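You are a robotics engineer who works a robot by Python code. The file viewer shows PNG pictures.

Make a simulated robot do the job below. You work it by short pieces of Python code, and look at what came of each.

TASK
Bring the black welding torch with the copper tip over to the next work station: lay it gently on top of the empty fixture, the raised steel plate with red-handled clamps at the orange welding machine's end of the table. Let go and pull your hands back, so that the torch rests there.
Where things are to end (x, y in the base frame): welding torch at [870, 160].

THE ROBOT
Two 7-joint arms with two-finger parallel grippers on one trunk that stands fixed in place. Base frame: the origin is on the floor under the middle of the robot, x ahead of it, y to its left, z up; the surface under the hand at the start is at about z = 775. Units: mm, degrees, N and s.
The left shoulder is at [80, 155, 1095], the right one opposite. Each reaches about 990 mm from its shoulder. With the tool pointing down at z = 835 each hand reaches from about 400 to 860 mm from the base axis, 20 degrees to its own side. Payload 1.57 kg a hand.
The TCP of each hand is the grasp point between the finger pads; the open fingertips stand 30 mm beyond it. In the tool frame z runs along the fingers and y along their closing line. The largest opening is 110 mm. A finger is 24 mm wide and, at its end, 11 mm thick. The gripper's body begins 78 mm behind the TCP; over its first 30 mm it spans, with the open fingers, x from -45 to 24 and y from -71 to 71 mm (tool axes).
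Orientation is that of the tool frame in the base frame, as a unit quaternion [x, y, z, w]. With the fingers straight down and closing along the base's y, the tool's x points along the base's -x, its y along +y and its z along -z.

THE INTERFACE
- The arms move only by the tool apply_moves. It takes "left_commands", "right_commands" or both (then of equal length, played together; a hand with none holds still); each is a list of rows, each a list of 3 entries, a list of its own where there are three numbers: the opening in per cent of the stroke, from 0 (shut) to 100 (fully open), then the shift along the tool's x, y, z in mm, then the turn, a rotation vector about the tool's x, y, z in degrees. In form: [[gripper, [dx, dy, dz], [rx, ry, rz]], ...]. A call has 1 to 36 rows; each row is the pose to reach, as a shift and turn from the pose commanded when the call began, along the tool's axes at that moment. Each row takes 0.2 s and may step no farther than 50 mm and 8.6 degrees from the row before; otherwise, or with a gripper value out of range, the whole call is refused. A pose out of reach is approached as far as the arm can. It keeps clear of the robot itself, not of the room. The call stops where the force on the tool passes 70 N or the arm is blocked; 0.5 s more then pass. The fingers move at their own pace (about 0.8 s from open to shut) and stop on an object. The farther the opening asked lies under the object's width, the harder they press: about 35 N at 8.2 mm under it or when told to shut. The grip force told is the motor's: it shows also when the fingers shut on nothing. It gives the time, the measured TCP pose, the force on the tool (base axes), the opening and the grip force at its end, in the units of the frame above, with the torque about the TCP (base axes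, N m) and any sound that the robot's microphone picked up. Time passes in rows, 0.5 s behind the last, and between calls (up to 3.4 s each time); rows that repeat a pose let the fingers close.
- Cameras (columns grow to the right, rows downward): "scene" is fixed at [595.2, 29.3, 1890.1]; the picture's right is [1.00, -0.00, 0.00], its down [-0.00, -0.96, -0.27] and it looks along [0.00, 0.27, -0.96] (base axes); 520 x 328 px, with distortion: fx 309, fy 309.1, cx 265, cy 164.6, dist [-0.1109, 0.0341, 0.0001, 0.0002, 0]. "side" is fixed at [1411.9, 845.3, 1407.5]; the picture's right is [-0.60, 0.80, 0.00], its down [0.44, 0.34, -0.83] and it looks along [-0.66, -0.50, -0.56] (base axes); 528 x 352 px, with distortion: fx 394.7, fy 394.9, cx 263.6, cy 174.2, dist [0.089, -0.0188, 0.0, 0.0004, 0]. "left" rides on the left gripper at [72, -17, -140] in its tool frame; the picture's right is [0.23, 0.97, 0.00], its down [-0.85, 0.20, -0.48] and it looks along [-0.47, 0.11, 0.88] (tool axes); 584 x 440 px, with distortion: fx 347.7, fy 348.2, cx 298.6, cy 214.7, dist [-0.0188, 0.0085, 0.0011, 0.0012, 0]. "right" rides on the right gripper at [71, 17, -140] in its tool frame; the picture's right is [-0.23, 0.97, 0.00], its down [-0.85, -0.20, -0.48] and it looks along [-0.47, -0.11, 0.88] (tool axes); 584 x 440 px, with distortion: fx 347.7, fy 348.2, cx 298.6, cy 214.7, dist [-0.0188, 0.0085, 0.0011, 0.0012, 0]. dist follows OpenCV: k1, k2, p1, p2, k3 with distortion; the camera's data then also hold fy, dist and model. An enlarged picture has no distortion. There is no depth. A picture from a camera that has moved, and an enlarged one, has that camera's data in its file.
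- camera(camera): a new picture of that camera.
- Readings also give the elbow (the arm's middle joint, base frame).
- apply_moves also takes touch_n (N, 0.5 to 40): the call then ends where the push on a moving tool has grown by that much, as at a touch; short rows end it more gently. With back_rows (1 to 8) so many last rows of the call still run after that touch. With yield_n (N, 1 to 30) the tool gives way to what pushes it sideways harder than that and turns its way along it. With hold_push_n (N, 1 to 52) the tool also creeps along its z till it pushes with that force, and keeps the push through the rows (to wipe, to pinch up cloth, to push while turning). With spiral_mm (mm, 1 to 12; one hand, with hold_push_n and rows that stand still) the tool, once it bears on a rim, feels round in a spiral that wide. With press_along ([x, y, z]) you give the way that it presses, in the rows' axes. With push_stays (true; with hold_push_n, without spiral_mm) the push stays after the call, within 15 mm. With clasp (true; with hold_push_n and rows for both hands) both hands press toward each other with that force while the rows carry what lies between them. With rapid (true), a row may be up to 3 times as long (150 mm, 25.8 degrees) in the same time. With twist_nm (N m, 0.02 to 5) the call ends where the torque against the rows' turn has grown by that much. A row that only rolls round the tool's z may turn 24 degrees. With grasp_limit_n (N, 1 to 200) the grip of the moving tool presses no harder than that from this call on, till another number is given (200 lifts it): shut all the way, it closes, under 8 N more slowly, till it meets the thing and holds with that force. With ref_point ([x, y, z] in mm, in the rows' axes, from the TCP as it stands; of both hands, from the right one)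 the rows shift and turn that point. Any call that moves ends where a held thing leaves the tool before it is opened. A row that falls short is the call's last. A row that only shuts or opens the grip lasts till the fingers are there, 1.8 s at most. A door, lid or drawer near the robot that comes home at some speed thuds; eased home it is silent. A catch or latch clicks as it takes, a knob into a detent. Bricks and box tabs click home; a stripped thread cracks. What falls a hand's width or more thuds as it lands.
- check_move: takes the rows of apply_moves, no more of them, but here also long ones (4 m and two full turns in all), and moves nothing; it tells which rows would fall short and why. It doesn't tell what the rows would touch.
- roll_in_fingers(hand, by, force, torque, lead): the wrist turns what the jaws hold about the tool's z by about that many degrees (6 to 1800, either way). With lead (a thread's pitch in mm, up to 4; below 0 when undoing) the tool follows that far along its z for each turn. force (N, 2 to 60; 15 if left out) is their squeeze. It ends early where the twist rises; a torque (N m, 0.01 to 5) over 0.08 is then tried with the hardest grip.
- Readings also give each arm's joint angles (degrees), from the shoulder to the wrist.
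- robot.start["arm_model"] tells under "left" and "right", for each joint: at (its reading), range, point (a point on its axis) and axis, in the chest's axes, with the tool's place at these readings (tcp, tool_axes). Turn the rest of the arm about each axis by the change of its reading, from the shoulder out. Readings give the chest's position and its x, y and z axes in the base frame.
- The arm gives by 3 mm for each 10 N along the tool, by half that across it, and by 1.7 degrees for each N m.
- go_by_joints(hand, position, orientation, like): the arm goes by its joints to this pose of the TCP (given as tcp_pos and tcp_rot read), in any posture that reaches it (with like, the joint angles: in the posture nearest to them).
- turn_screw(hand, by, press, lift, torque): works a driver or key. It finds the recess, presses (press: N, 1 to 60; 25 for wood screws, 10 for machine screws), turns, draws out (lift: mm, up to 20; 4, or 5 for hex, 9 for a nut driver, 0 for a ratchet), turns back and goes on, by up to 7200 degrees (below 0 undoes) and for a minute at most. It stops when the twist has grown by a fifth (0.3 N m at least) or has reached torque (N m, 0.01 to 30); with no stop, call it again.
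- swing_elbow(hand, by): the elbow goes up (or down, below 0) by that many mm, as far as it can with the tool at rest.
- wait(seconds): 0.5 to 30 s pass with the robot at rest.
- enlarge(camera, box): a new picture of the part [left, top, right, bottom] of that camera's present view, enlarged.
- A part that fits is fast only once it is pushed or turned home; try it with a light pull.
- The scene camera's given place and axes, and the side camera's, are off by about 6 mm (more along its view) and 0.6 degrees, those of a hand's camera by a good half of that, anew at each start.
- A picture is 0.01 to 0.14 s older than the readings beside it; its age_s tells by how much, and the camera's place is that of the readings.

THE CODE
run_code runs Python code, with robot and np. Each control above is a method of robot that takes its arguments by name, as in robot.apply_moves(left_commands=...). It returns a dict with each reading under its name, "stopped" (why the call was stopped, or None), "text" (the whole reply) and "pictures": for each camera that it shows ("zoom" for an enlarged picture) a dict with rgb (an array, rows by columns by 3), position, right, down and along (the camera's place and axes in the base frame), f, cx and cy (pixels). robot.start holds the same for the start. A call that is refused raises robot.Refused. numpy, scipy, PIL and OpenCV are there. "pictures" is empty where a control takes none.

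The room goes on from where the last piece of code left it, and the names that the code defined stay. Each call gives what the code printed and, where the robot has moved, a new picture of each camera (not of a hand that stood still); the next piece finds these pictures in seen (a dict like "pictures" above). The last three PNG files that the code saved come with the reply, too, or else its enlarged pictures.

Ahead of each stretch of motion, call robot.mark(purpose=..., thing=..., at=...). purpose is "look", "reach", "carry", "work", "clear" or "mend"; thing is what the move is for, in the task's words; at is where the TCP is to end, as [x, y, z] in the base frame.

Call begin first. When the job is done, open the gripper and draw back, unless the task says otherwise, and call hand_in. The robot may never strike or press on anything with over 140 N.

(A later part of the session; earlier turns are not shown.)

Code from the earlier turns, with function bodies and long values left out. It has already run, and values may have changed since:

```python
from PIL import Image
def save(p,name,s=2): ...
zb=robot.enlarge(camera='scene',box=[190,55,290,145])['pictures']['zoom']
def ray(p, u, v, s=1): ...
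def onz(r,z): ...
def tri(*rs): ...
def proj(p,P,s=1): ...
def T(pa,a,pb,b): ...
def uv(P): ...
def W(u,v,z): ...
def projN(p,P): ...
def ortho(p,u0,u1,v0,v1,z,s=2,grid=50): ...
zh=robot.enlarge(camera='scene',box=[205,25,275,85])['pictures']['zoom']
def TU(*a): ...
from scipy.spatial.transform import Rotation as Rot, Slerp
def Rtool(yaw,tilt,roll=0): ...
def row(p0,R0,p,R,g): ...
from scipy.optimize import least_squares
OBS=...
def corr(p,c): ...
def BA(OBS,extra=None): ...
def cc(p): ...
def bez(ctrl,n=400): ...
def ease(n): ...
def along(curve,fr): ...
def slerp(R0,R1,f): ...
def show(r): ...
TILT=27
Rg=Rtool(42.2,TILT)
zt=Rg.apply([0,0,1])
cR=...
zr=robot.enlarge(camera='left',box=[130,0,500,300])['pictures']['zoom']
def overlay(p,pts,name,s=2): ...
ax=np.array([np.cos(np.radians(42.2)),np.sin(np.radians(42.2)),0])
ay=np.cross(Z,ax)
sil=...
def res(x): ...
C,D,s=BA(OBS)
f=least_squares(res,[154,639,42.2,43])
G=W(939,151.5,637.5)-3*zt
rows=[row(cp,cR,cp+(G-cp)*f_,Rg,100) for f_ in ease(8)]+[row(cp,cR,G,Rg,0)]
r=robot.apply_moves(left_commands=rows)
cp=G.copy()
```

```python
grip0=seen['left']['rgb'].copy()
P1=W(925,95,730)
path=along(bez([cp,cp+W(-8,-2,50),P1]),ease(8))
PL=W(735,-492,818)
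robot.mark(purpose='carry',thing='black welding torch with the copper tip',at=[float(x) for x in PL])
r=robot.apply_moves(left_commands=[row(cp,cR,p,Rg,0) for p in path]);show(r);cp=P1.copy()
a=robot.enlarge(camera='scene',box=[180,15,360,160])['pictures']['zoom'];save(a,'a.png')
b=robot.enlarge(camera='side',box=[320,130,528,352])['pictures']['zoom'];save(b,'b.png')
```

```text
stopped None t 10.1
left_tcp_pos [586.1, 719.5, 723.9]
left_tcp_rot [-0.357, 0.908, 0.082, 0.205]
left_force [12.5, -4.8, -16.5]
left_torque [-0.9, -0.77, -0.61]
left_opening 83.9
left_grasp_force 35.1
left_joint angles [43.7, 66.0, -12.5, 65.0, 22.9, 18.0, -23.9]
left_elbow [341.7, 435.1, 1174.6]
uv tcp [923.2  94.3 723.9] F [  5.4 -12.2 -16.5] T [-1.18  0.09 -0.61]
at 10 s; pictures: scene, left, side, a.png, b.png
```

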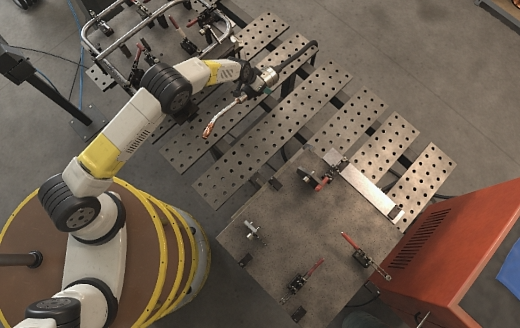

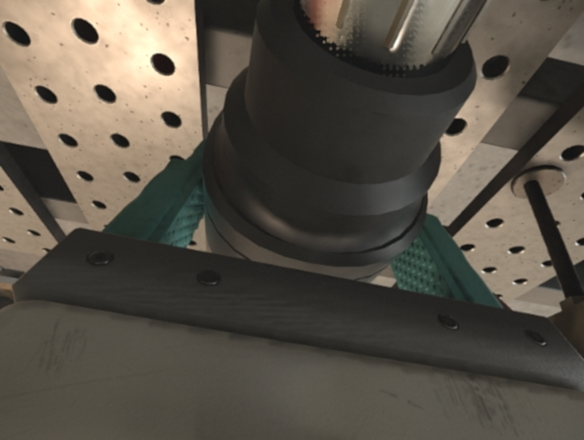

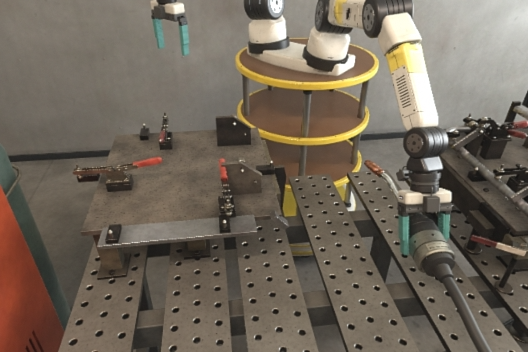

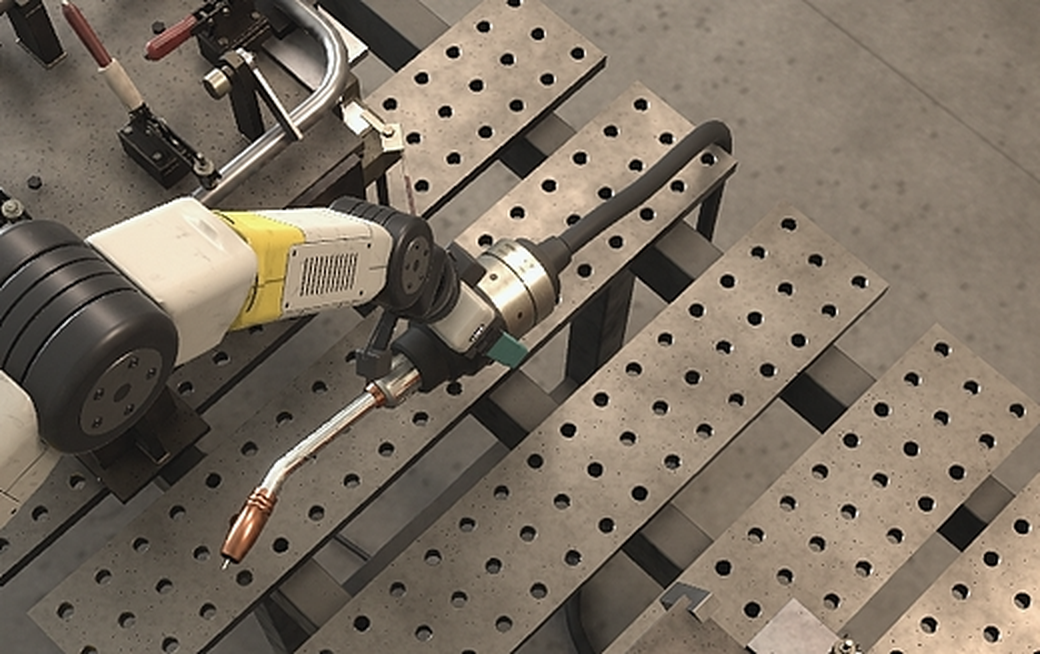

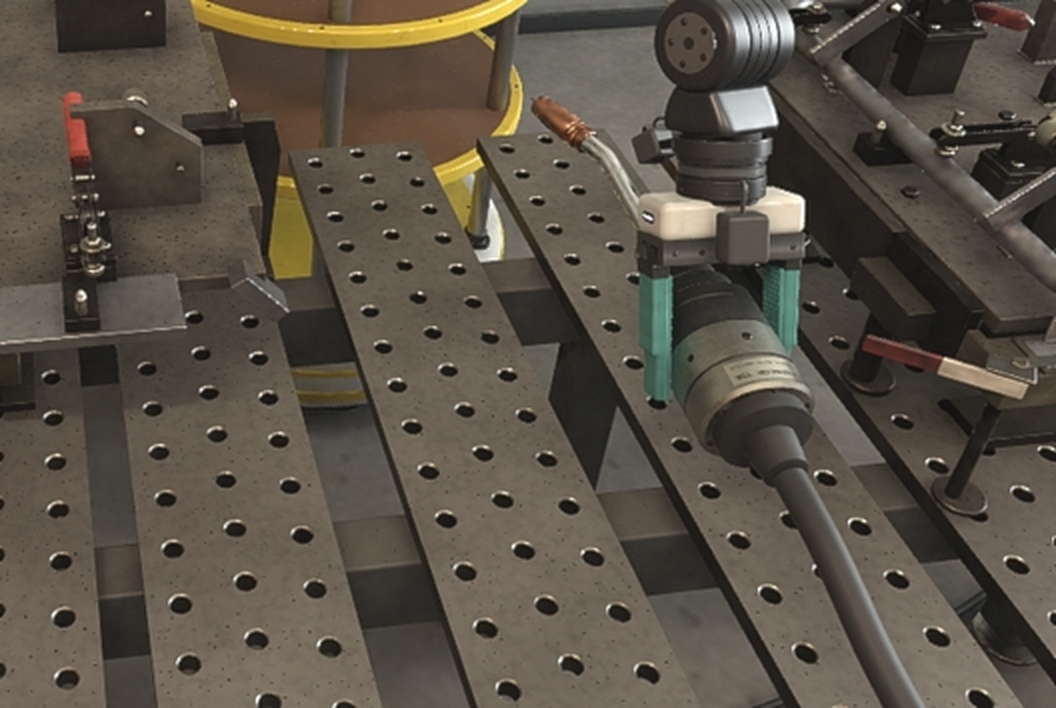

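```python
r=robot.wait(seconds=0.5);show(r)
```

```text
stopped None t 10.8
left_tcp_pos [585.9, 719.3, 724.2]
left_tcp_rot [-0.357, 0.907, 0.082, 0.207]
left_force [4.2, 6.1, -19.5]
left_torque [-0.33, 0.43, 0.38]
left_opening 83.9
left_grasp_force 34.6
left_joint angles [43.8, 65.9, -12.3, 65.3, 22.9, 17.6, -24.1]
left_elbow [342.7, 435.8, 1177.6]
uv tcp [922.9  94.3 724.2] F [  7.3   1.3 -19.5] T [0.07 0.54 0.38]
at 11 s; pictures: scene, side
```

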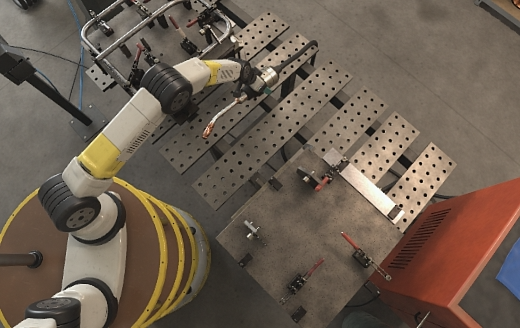

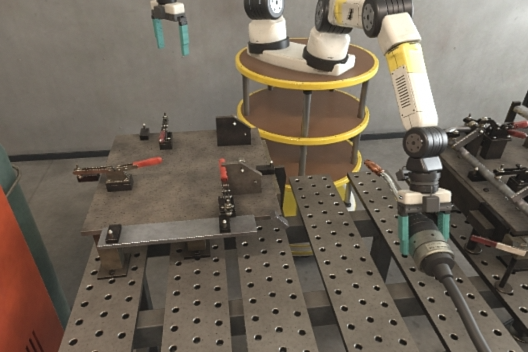

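```python
P2=W(890,-170,945)
path=along(bez([cp,W(920,30,830),W(910,-60,925),P2]),ease(18))
rows=[row(cp,cR,p,Rg,0) for p in path]
ck=robot.check_move(left_commands=rows)['text'];print(ck)
if ck.startswith('every row'):
    r=robot.apply_moves(left_commands=rows);show(r);cp=P2.copy()
    a=robot.enlarge(camera='scene',box=[200,15,440,215])['pictures']['zoom'];save(a,'a.png')
    b=robot.enlarge(camera='side',box=[180,50,528,352])['pictures']['zoom'];save(b,'b.png')
```

```text
every row is in reach
stopped None t 14.6
left_tcp_pos [747.5, 511.0, 941.9]
left_tcp_rot [-0.368, 0.903, 0.095, 0.201]
left_force [-1.5, 7.2, -21.2]
left_torque [-0.01, 0.93, 1.19]
left_opening 83.9
left_grasp_force 35.2
left_joint angles [4.6, 53.3, -37.9, 68.5, 18.8, 36.8, 8.6]
left_elbow [409.2, 239.4, 1293.9]
uv tcp [ 889.9 -167.2  941.9] F [  4.    6.2 -21.2] T [0.65 0.66 1.19]
at 15 s; pictures: scene, left, side, a.png, b.png
```

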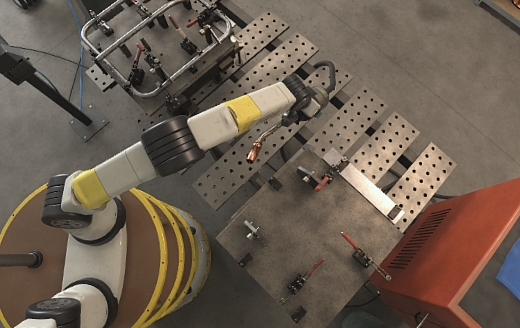

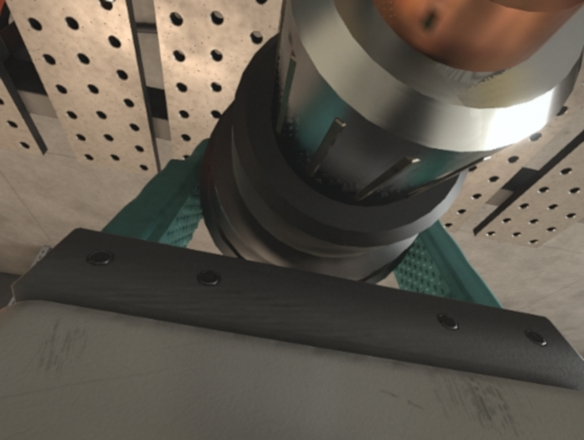

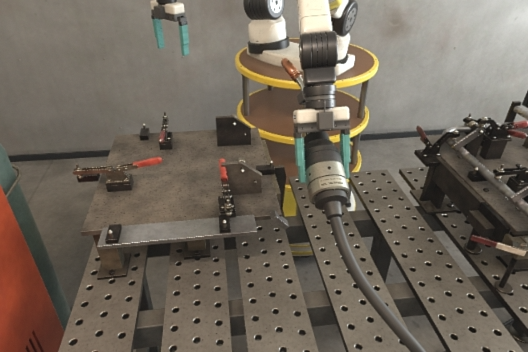

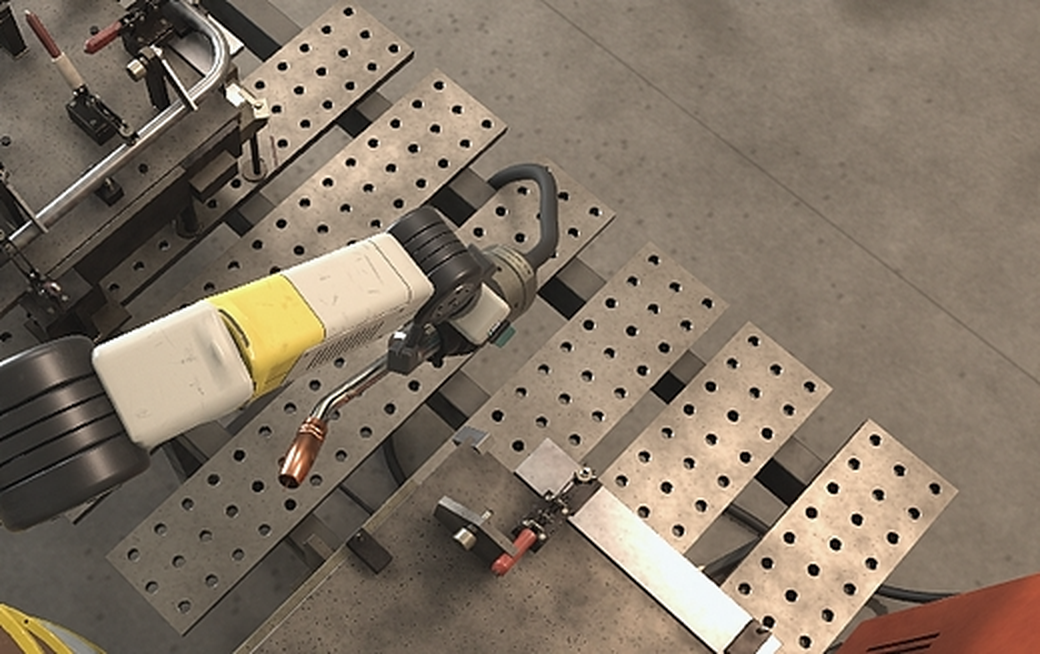

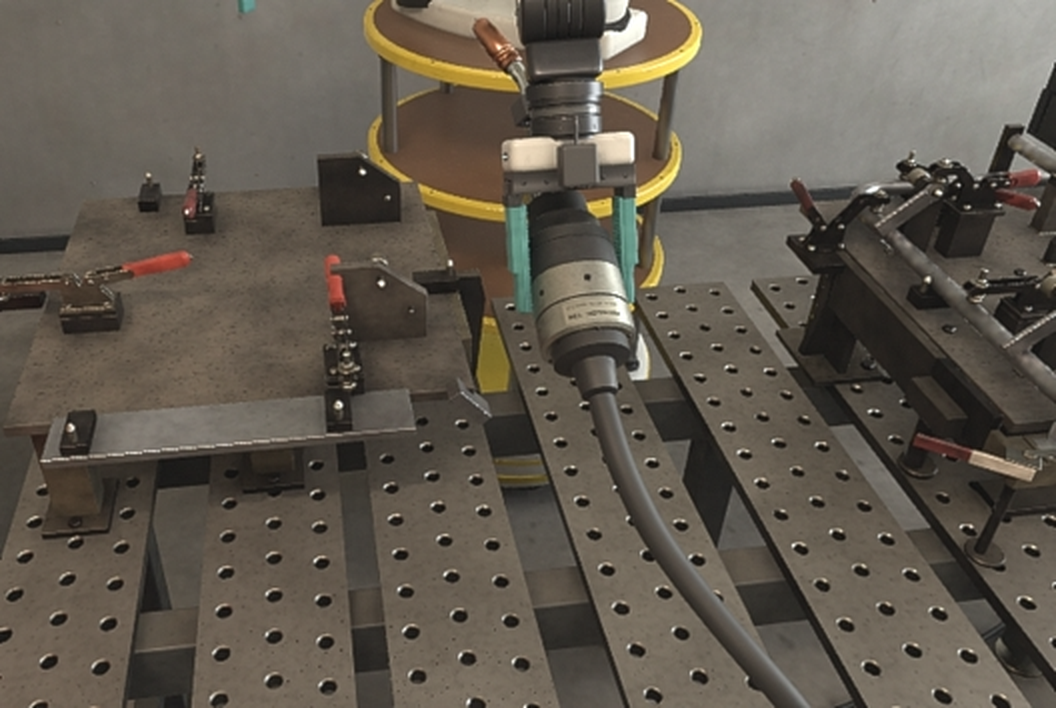

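```python
a['cam']='scene';b['cam']='side'
def TC(pa,x,pb,y):
    P,e=tri(ray(cc(pa),*x,2),ray(cc(pb),*y,2));return uv(P),e
print('tip',TC(a,(290,482),b,(481,24)))
print('nozzle back',TC(a,(316,422),b,(512,60)))
a2=robot.enlarge(camera='scene',box=[280,45,370,125])['pictures']['zoom'];save(a2,'a.png');a2['cam']='scene'
b2=robot.enlarge(camera='side',box=[260,50,400,230])['pictures']['zoom'];save(b2,'b.png');b2['cam']='side'
```

```text
tip (array([ 590.1, -205. , 1076.4]), [0.9, 0.9])
nozzle back (array([ 649.8, -179.3, 1056.7]), [1.7, 1.7])
at 15 s; pictures: a.png, b.png
```

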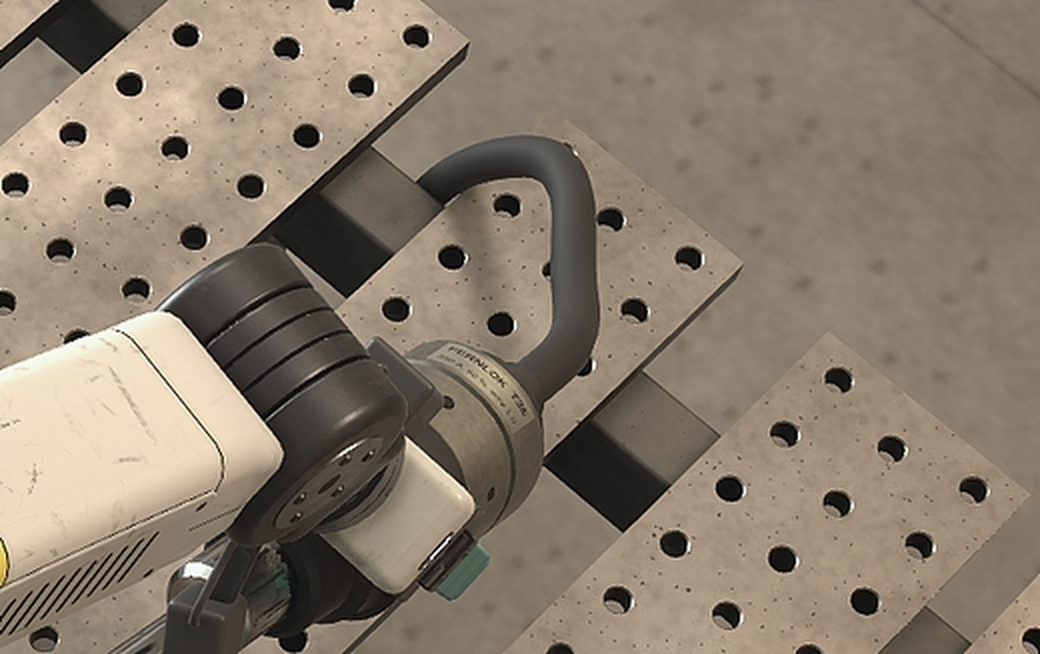

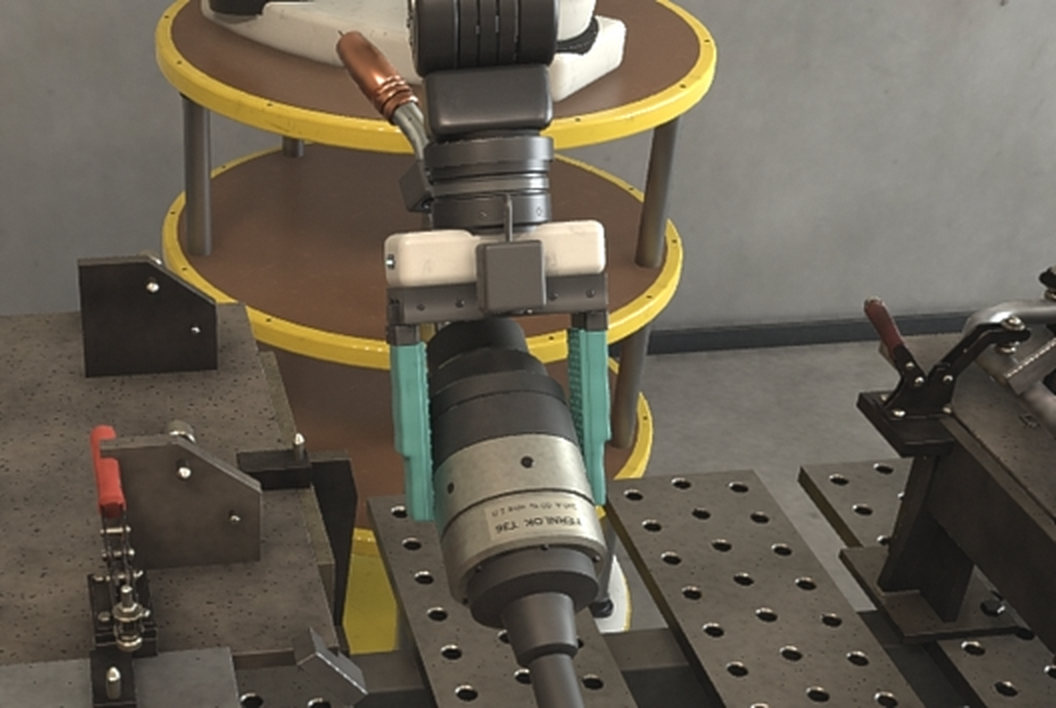

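```python
s1=TC(a2,(448,402),b2,(527,462));s2=TC(a2,(491,494),b2,(451,486));tp=TC(a,(290,482),b2,(347,38));print(s1,s2,tp)
model=np.array([D['screw1'],D['screw2'],D['tip']]);A0=W(939,151.5,637.5)
def pose(pts):
    pts=np.array([W(*p) for p in pts]);R,e=Rot.align_vectors(pts-pts.mean(0),model-model.mean(0))
    c=R.apply(A0-model.mean(0))+pts.mean(0);d=R.apply(ax);y=R.apply(ay)
    print('grasp pt',uv(c),c.round(),'yaw',np.degrees(np.arctan2(d[1],d[0])).round(1),'nose-up',np.degrees(-np.arcsin(d[2])).round(1),'roll',np.degrees(np.arcsin(y[2])).round(1),'err',round(e,1));return c,R
c_,R_=pose([s1[0],s2[0],tp[0]])
Rm=Rot.from_quat(r['left_tcp_rot']);print('in tool',Rm.inv().apply(c_-np.array(r['left_tcp_pos'])))
for yaw in (40,45,52):
  for tl in (27,35):
    Rp=Rtool(yaw,tl)
    print(yaw,tl,robot.check_move(left_commands=[row(cp,cR,p,R,0) for p,R in[(W(850,-300,985),Rg),(W(800,-400,985),Rp),(W(745,-495,970),Rp),(W(738,-492,880),Rp),(W(735,-492,818),Rp)]])['text'])
```

```text
(array([ 933.2, -169.1,  962.9]), [0.2, 0.2]) (array([ 923.6, -206.5,  944.6]), [0.0, 0.0]) (array([ 589.5, -206.3, 1078.7]), [0.2, 0.2])
grasp pt [ 891.8 -168.6  936. ] [750. 511. 936.] yaw 45.2 nose-up 25.4 roll 1.4 err 1.0
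in tool [ 0.79154595 -1.49355296  6.10830513]
40 27 every row is in reach
40 35 every row is in reach
45 27 every row is in reach
45 35 every row is in reach
52 27 every row is in reach
52 35 every row is in reach
at 15 s; pictures: scene, side
```

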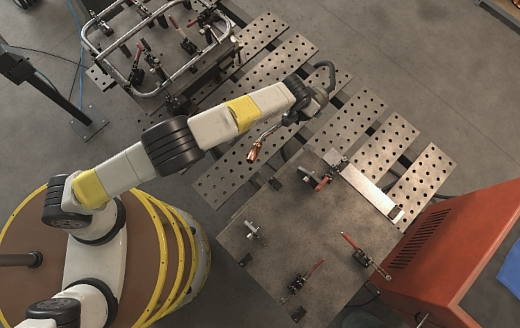

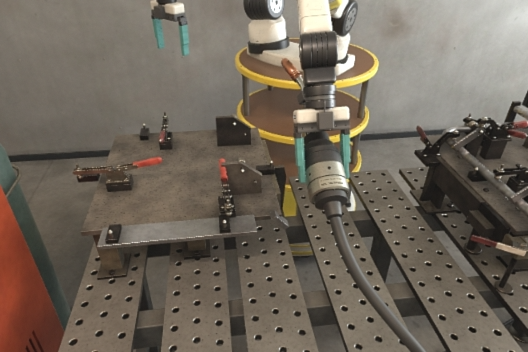

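```python
P3=W(805,-385,990);R3=Rtool(45,TILT)
fr=ease(16)
path=along(bez([cp,W(865,-280,990),P3]),fr)
rows=[row(cp,cR,p,slerp(cR,R3,f_),0) for p,f_ in zip(path,fr)]
ck=robot.check_move(left_commands=rows)['text'];print(ck)
def look():
    global a,b
    a=robot.enlarge(camera='scene',box=[220,50,440,270])['pictures']['zoom'];save(a,'a.png');a['cam']='scene'
    b=robot.enlarge(camera='side',box=[70,20,430,352])['pictures']['zoom'];save(b,'b.png');b['cam']='side'
if ck.startswith('every row'):
    r=robot.apply_moves(left_commands=rows);show(r);cp=P3.copy();cR=R3
    look()
```

```text
every row is in reach
stopped None t 18.4
left_tcp_pos [838.1, 297.7, 987.3]
left_tcp_rot [-0.389, 0.892, 0.107, 0.203]
left_force [-2.1, 7.3, -20.3]
left_torque [0.33, 0.83, 1.34]
left_opening 83.9
left_grasp_force 34.8
left_joint angles [-14.6, 61.7, -45.9, 52.7, 14.0, 53.5, 35.8]
left_elbow [437.2, 116.6, 1266.3]
uv tcp [ 803.1 -382.1  987.3] F [  3.7   6.6 -20.3] T [0.82 0.35 1.34]
at 18 s; pictures: scene, left, side, a.png, b.png
```

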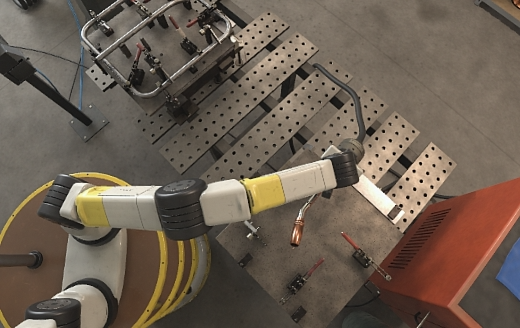

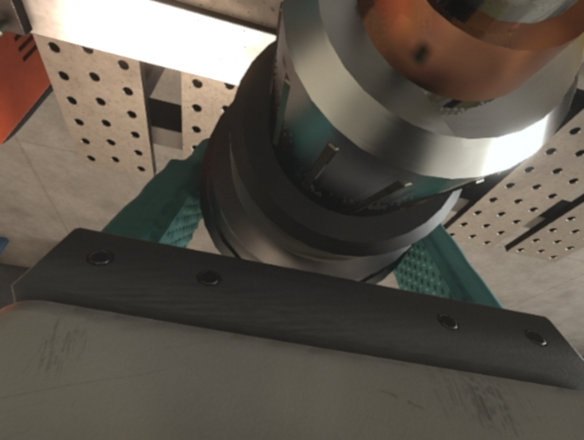

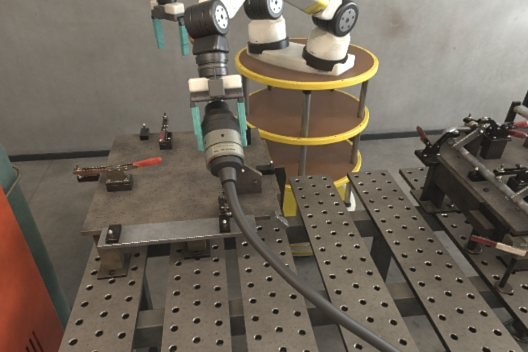

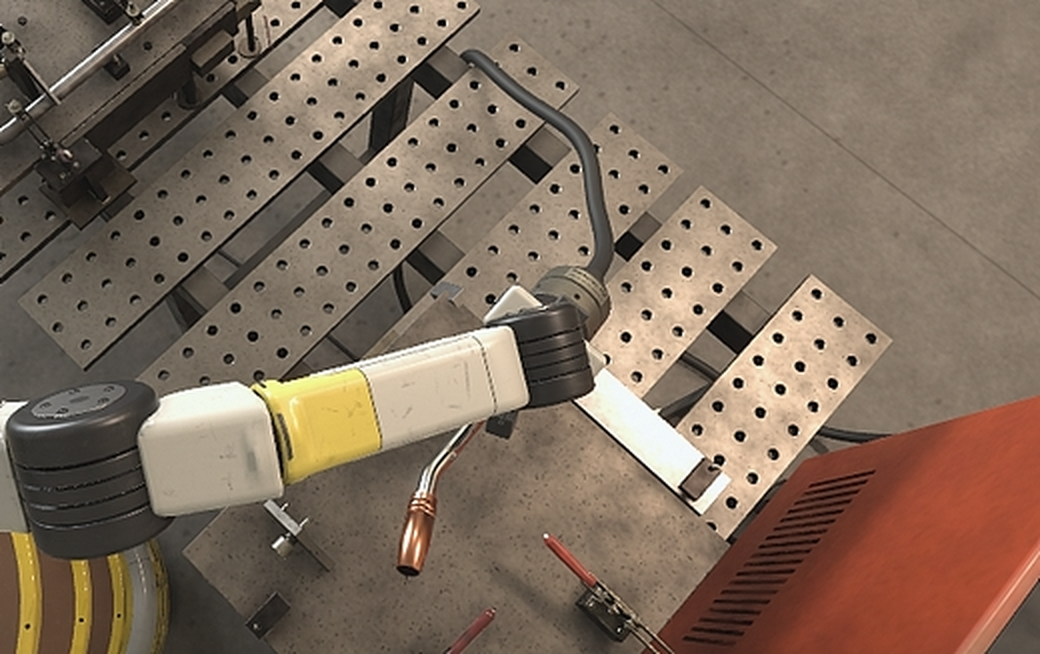

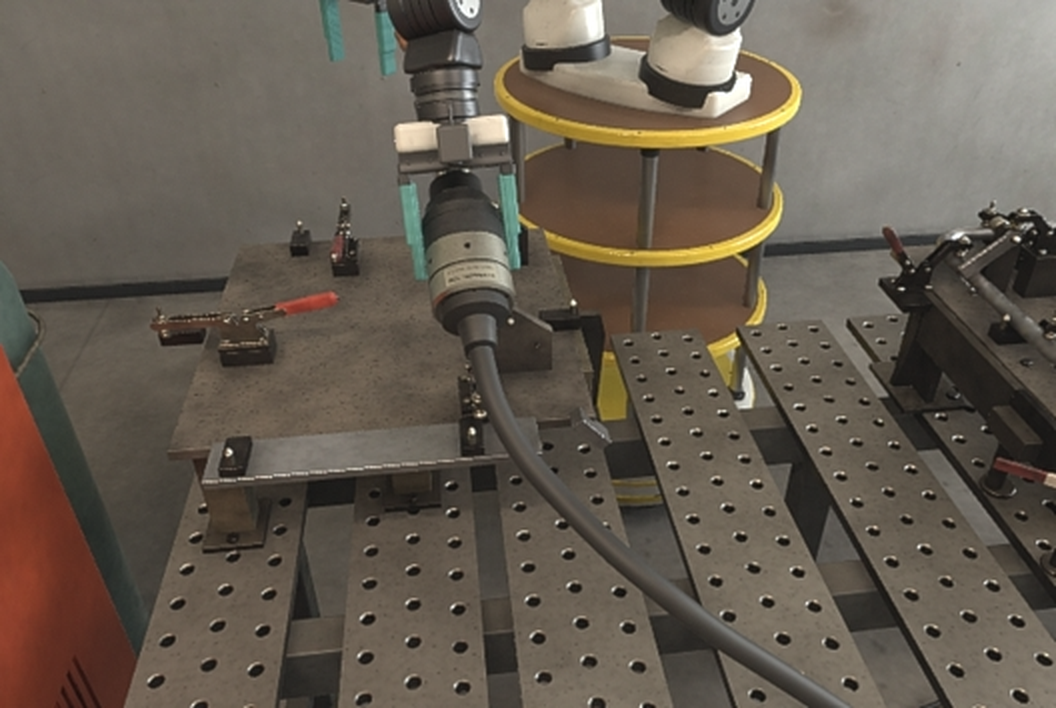

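```python
P4=W(695,-570,1015);R4=Rtool(45,TILT)
fr=ease(16)
path=along(bez([cp,W(760,-490,1005),P4]),fr)
rows=[row(cp,cR,p,slerp(cR,R4,f_),0) for p,f_ in zip(path,fr)]
ck=robot.check_move(left_commands=rows)['text'];print(ck)
if ck.startswith('every row'):
    r=robot.apply_moves(left_commands=rows);show(r);cp=P4.copy();cR=R4
    look()
```

```text
left hand would fall short: row 11, 12, 13, 14, 15, 16 (row 11: the arm is stretched; short by 7.0 mm and 0.0 degrees; no clear posture reaches the last pose from here; it does with the tool turned by [-19.0, -19.0, -14.0] degrees about the base axes)
at 18 s; pictures: scene, side
```

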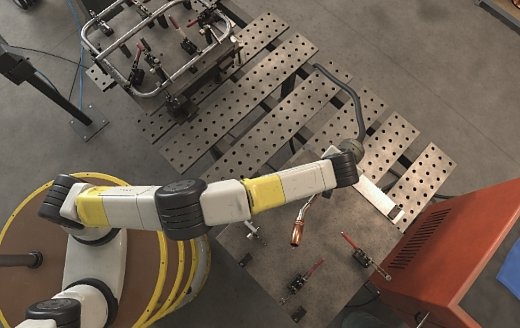

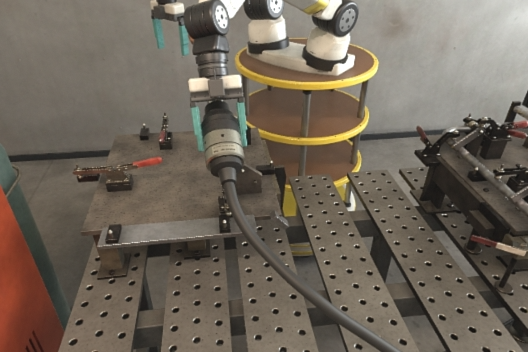

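```python
P4=W(680,-562,1000);R4=Rtool(43,32)
fr=ease(16)
path=along(bez([cp,W(752,-480,1000),P4]),fr)
rows=[row(cp,cR,p,slerp(cR,R4,f_),0) for p,f_ in zip(path,fr)]
ck=robot.check_move(left_commands=rows)['text'];print(ck)
if ck.startswith('every row'):
    r=robot.apply_moves(left_commands=rows);show(r);cp=P4.copy();cR=R4
    look()
```

```text
every row is in reach
stopped None t 22.0
left_tcp_pos [874.5, 85.1, 995.3]
left_tcp_rot [-0.373, 0.888, 0.115, 0.243]
left_force [-3.2, 6.8, -21.0]
left_torque [0.26, 0.88, 1.48]
left_opening 83.9
left_grasp_force 35.1
left_joint angles [-25.6, 73.1, -48.3, 32.0, 10.4, 66.6, 55.3]
left_elbow [438.5, 32.3, 1207.1]
uv tcp [ 678.5 -558.2  995.3] F [  2.5   7.1 -21. ] T [0.81 0.44 1.48]
at 22 s; pictures: scene, left, side, a.png, b.png
```

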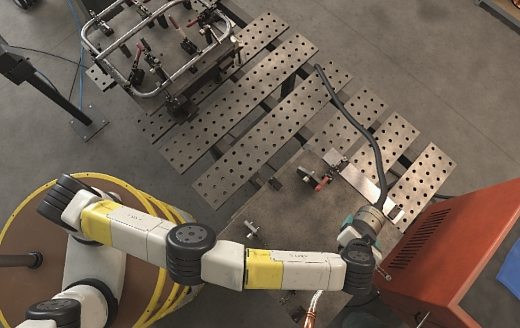

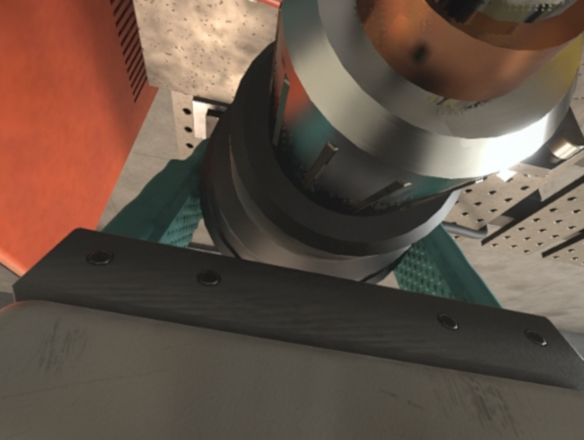

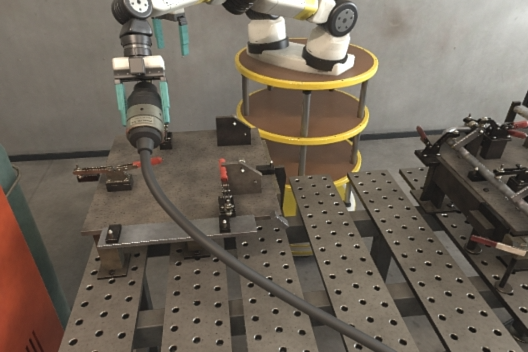

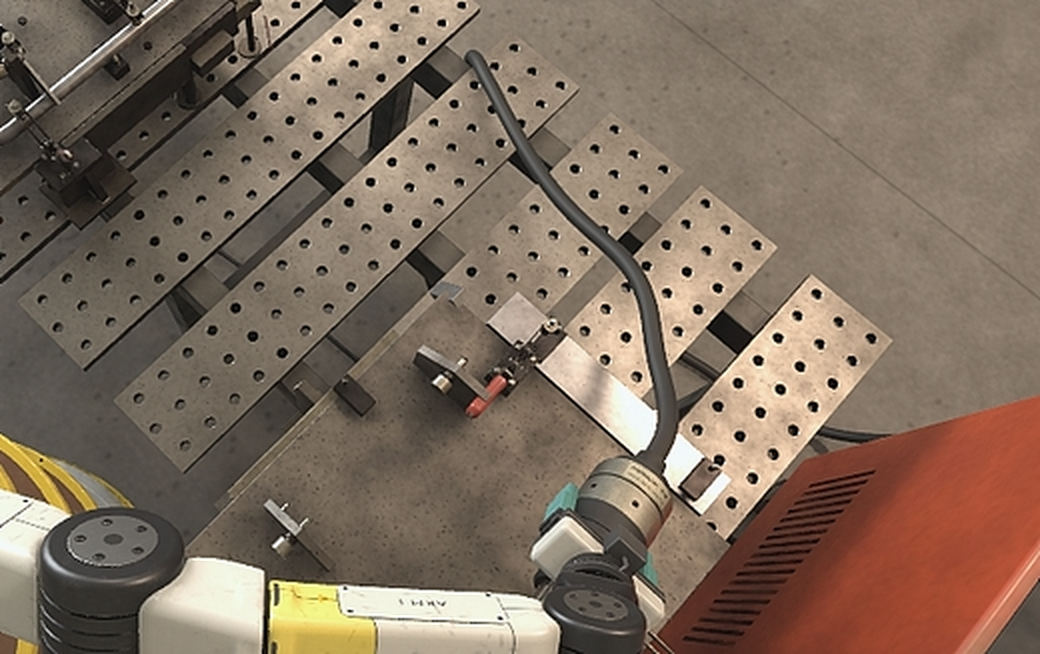

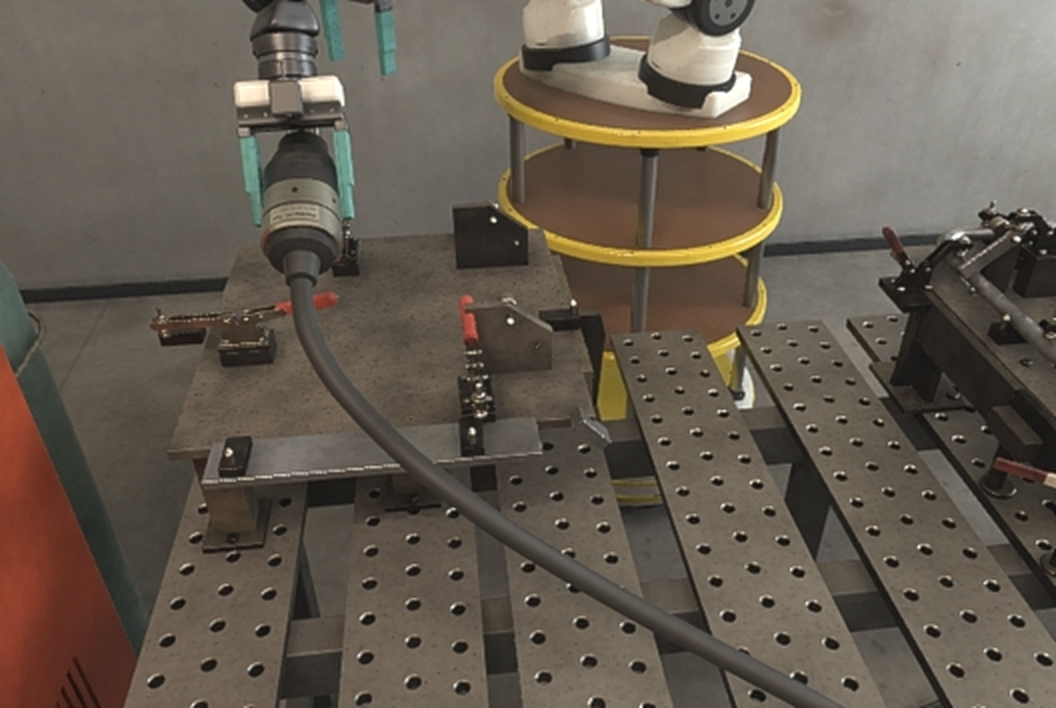

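```python
P5=W(738,-495,895);R5=Rtool(41.5,27)
fr=ease(12)
path=along(bez([cp,W(730,-505,965),P5]),fr)
rows=[row(cp,cR,p,slerp(cR,R5,f_),0) for p,f_ in zip(path,fr)]
ck=robot.check_move(left_commands=rows)['text'];print(ck)
if ck.startswith('every row'):
    r=robot.apply_moves(left_commands=rows);show(r);cp=P5.copy();cR=R5
    look()
```

```text
every row is in reach
stopped None t 25.1
left_tcp_pos [872.5, 168.9, 893.1]
left_tcp_rot [-0.345, 0.909, 0.087, 0.218]
left_force [0.0, 1.7, -17.3]
left_torque [0.27, 0.24, 0.2]
left_opening 83.9
left_grasp_force 35.1
left_joint angles [-20.6, 73.0, -44.7, 47.6, 16.2, 48.6, 42.1]
left_elbow [447.9, 63.0, 1199.7]
uv tcp [ 736.4 -497.5  893.1] F [  1.2   1.2 -17.3] T [ 0.36 -0.02  0.2 ]
at 26 s; pictures: scene, left, side, a.png, b.png
```

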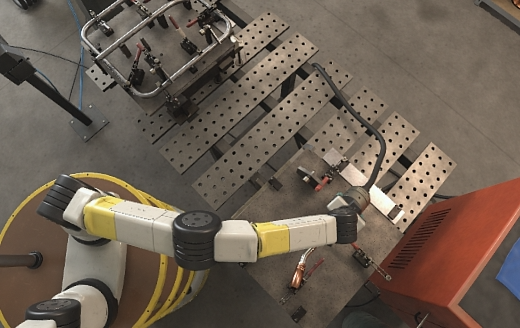

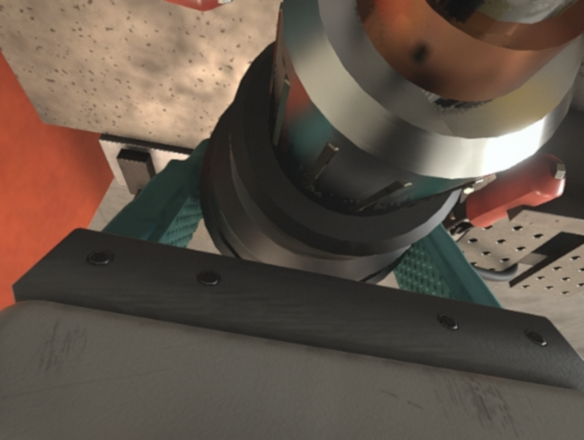

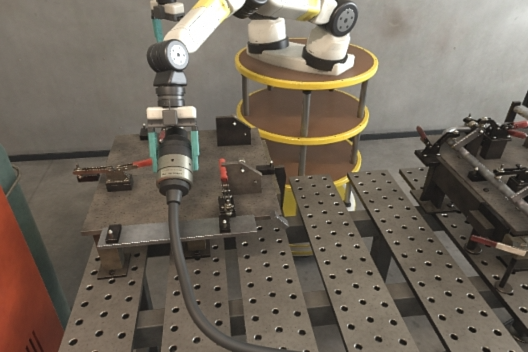

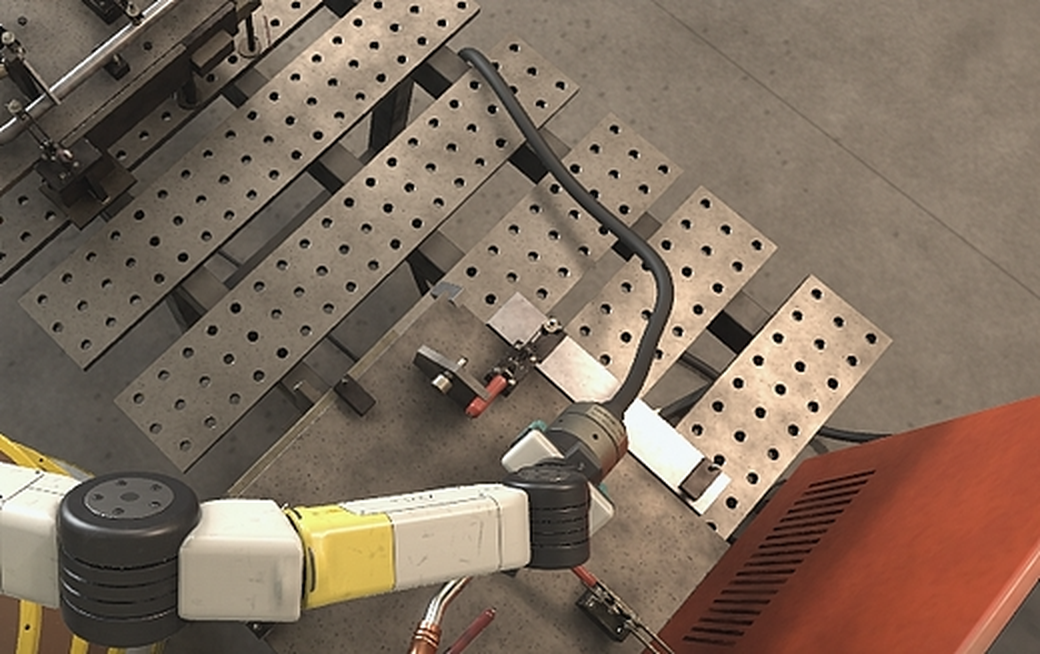

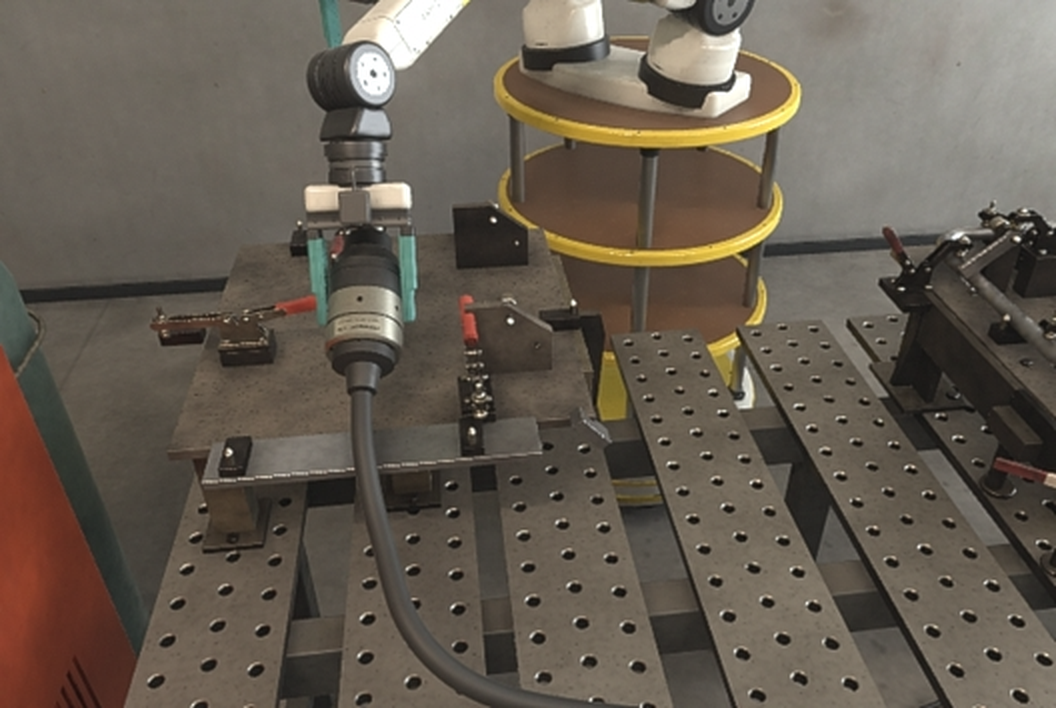

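```python
P6=W(734,-487,823);R6=Rtool(38,27)
fr=np.linspace(0,1,17)[1:]
path=along(bez([cp,W(746,-485,860),P6]),fr)
rows=[row(cp,cR,p,slerp(cR,R6,min(1,f_*2.5)),0) for p,f_ in zip(path,fr)]
rows+=[rows[-1]]*2
ck=robot.check_move(left_commands=rows)['text'];print(ck)
def look2():
    global a,b
    a=robot.enlarge(camera='scene',box=[265,170,405,295])['pictures']['zoom'];save(a,'a.png');a['cam']='scene'
    b=robot.enlarge(camera='side',box=[100,95,270,260])['pictures']['zoom'];save(b,'b.png');b['cam']='side'
if ck.startswith('every row'):
    robot.mark(purpose='carry',thing='black welding torch with the copper tip',at=[float(x) for x in P6])
    r=robot.apply_moves(left_commands=rows,touch_n=25);show(r);print(r['text'][:300]);cp=P6.copy();cR=R6
    look2()
```

```text
every row is in reach
stopped None t 29.8
left_tcp_pos [864.2, 170.7, 824.8]
left_tcp_rot [-0.32, 0.915, 0.082, 0.231]
left_force [-4.8, -0.4, -1.5]
left_torque [0.43, -0.49, 0.46]
left_opening 83.9
left_grasp_force 35.0
left_joint angles [-20.8, 76.0, -42.6, 54.0, 16.6, 37.7, 39.9]
left_elbow [452.5, 52.2, 1179.7]
uv tcp [ 731.8 -490.4  824.8] F [-3.7  3.1 -1.5] T [-0.04 -0.65  0.46]
time: 29.8
left_tcp_pos: [864.2, 170.7, 824.8]
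left_tcp_rot: [-0.32, 0.915, 0.082, 0.231]
left_force: [-4.8, -0.4, -1.5]
left_mean force: [-4.86, 0.04, 1.45]
left_torque: [0.43, -0.49, 0.46]
left_opening: 83.9
left_grasp_force: 35.0
left_joint angles: [-20.8, 76.0, -42.6, 54.0, 16.6, 37.7, 39.9]
lef
at 30 s; pictures: scene, left, side, a.png, b.png
```

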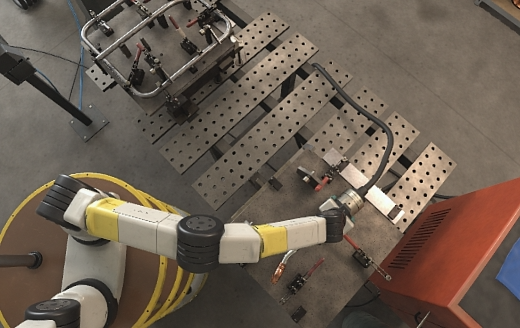

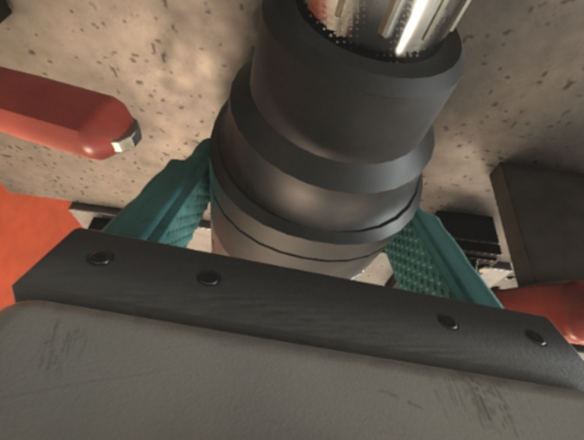

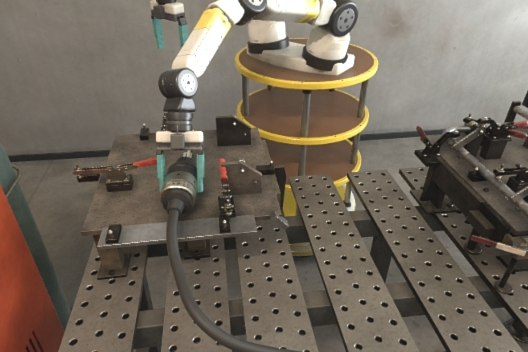

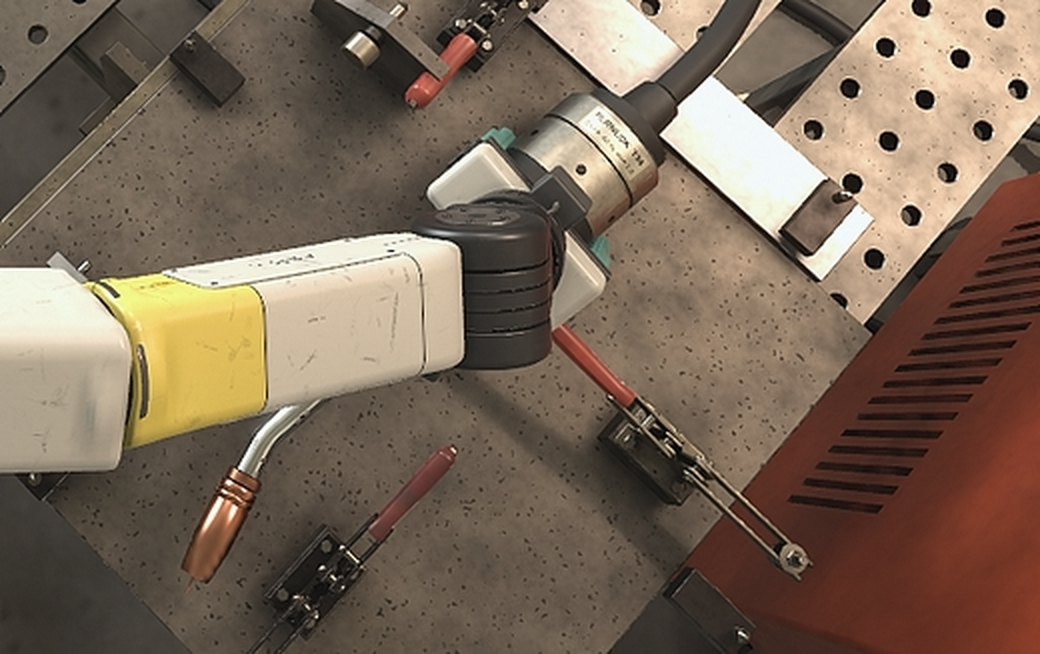

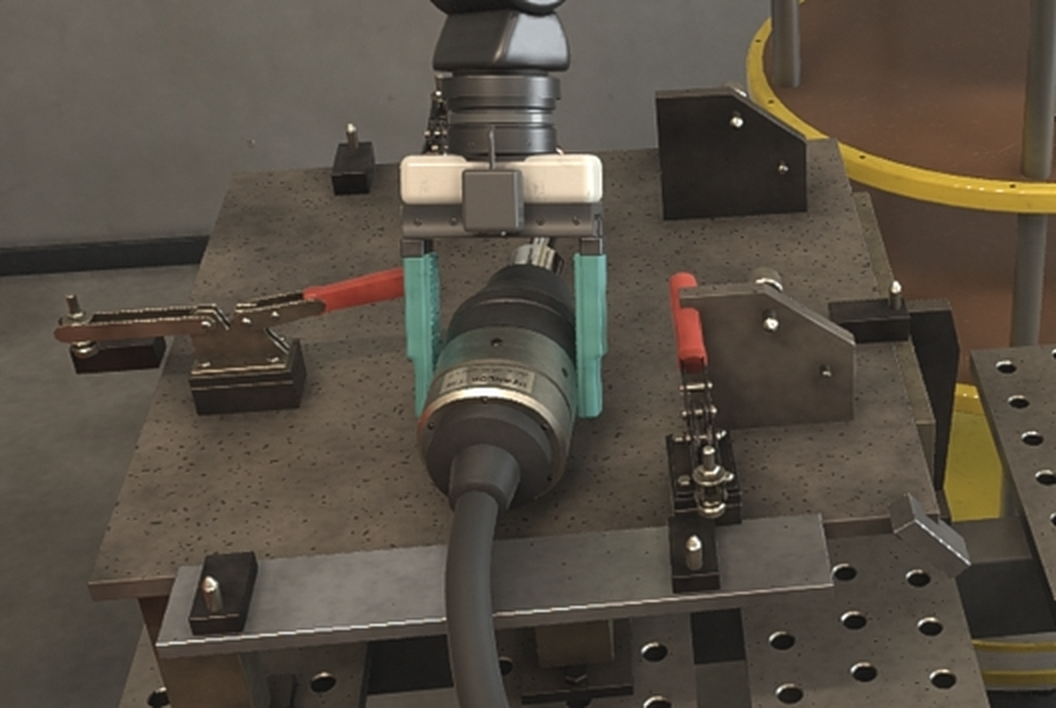

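```python
s1=TC(a,(581,170),b,(497,342));print(s1)
o,d=ray(cc(a),195,576,2)
Ltip=np.linalg.norm(D['tip']-D['screw1'])
for z in (816,830,845,860,875):
    P=onz((o,d),z);print(z,uv(P),round(np.linalg.norm(P-W(*s1[0]))-Ltip,1))
im=np.hstack([grip0,seen['left']['rgb']]);Image.fromarray(im).save('a.png')
```

```text
(array([ 759.5, -494.8,  858.3]), [0.2, 0.2])
816 [ 397.9 -492.   816. ] 0.5
830 [ 398.5 -490.7  830. ] -1.4
845 [ 399.1 -489.4  845. ] -2.9
860 [ 399.8 -488.1  860. ] -3.8
875 [ 400.4 -486.7  875. ] -4.0
at 30 s; pictures: a.png
```

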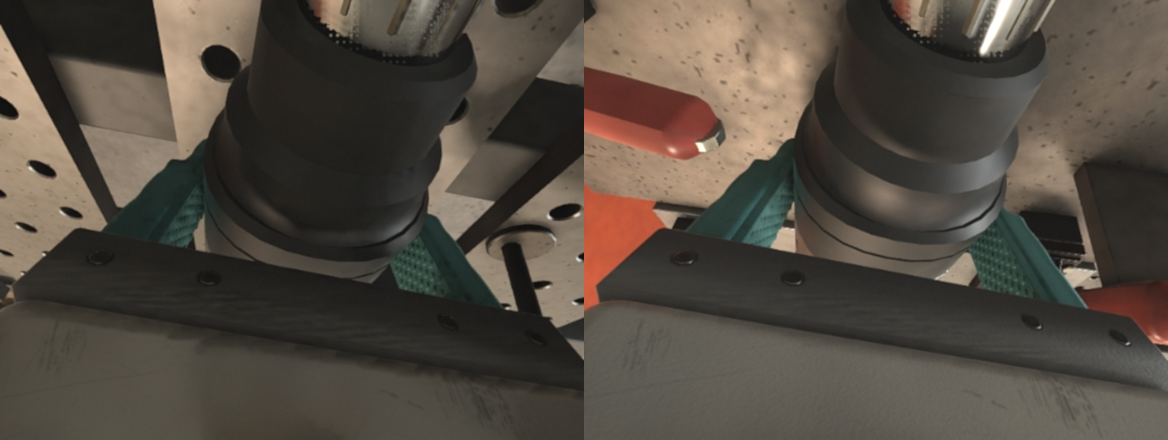

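```python
P7=W(640,-440,1020)
robot.mark(purpose='clear',thing='black welding torch with the copper tip',at=[float(x) for x in P7])
r=robot.apply_moves(left_commands=[[g,[0,0,0],[0,0,0]] for g in (74,79,85,94)]);show(r)
look2()
```

```text
stopped None t 32.8
left_tcp_pos [863.6, 173.6, 824.7]
left_tcp_rot [-0.317, 0.919, 0.08, 0.22]
left_force [0.3, 0.0, -0.5]
left_torque [0.01, 0.0, -0.01]
left_opening 103.9
left_grasp_force 0.1
left_joint angles [-19.7, 76.1, -41.7, 52.8, 16.6, 39.1, 38.9]
left_elbow [452.8, 59.2, 1178.6]
uv tcp [ 733.4 -487.9  824.7] F [ 0.2 -0.2 -0.5] T [ 0.01 -0.01 -0.01]
at 34 s; pictures: scene, left, side, a.png, b.png
```

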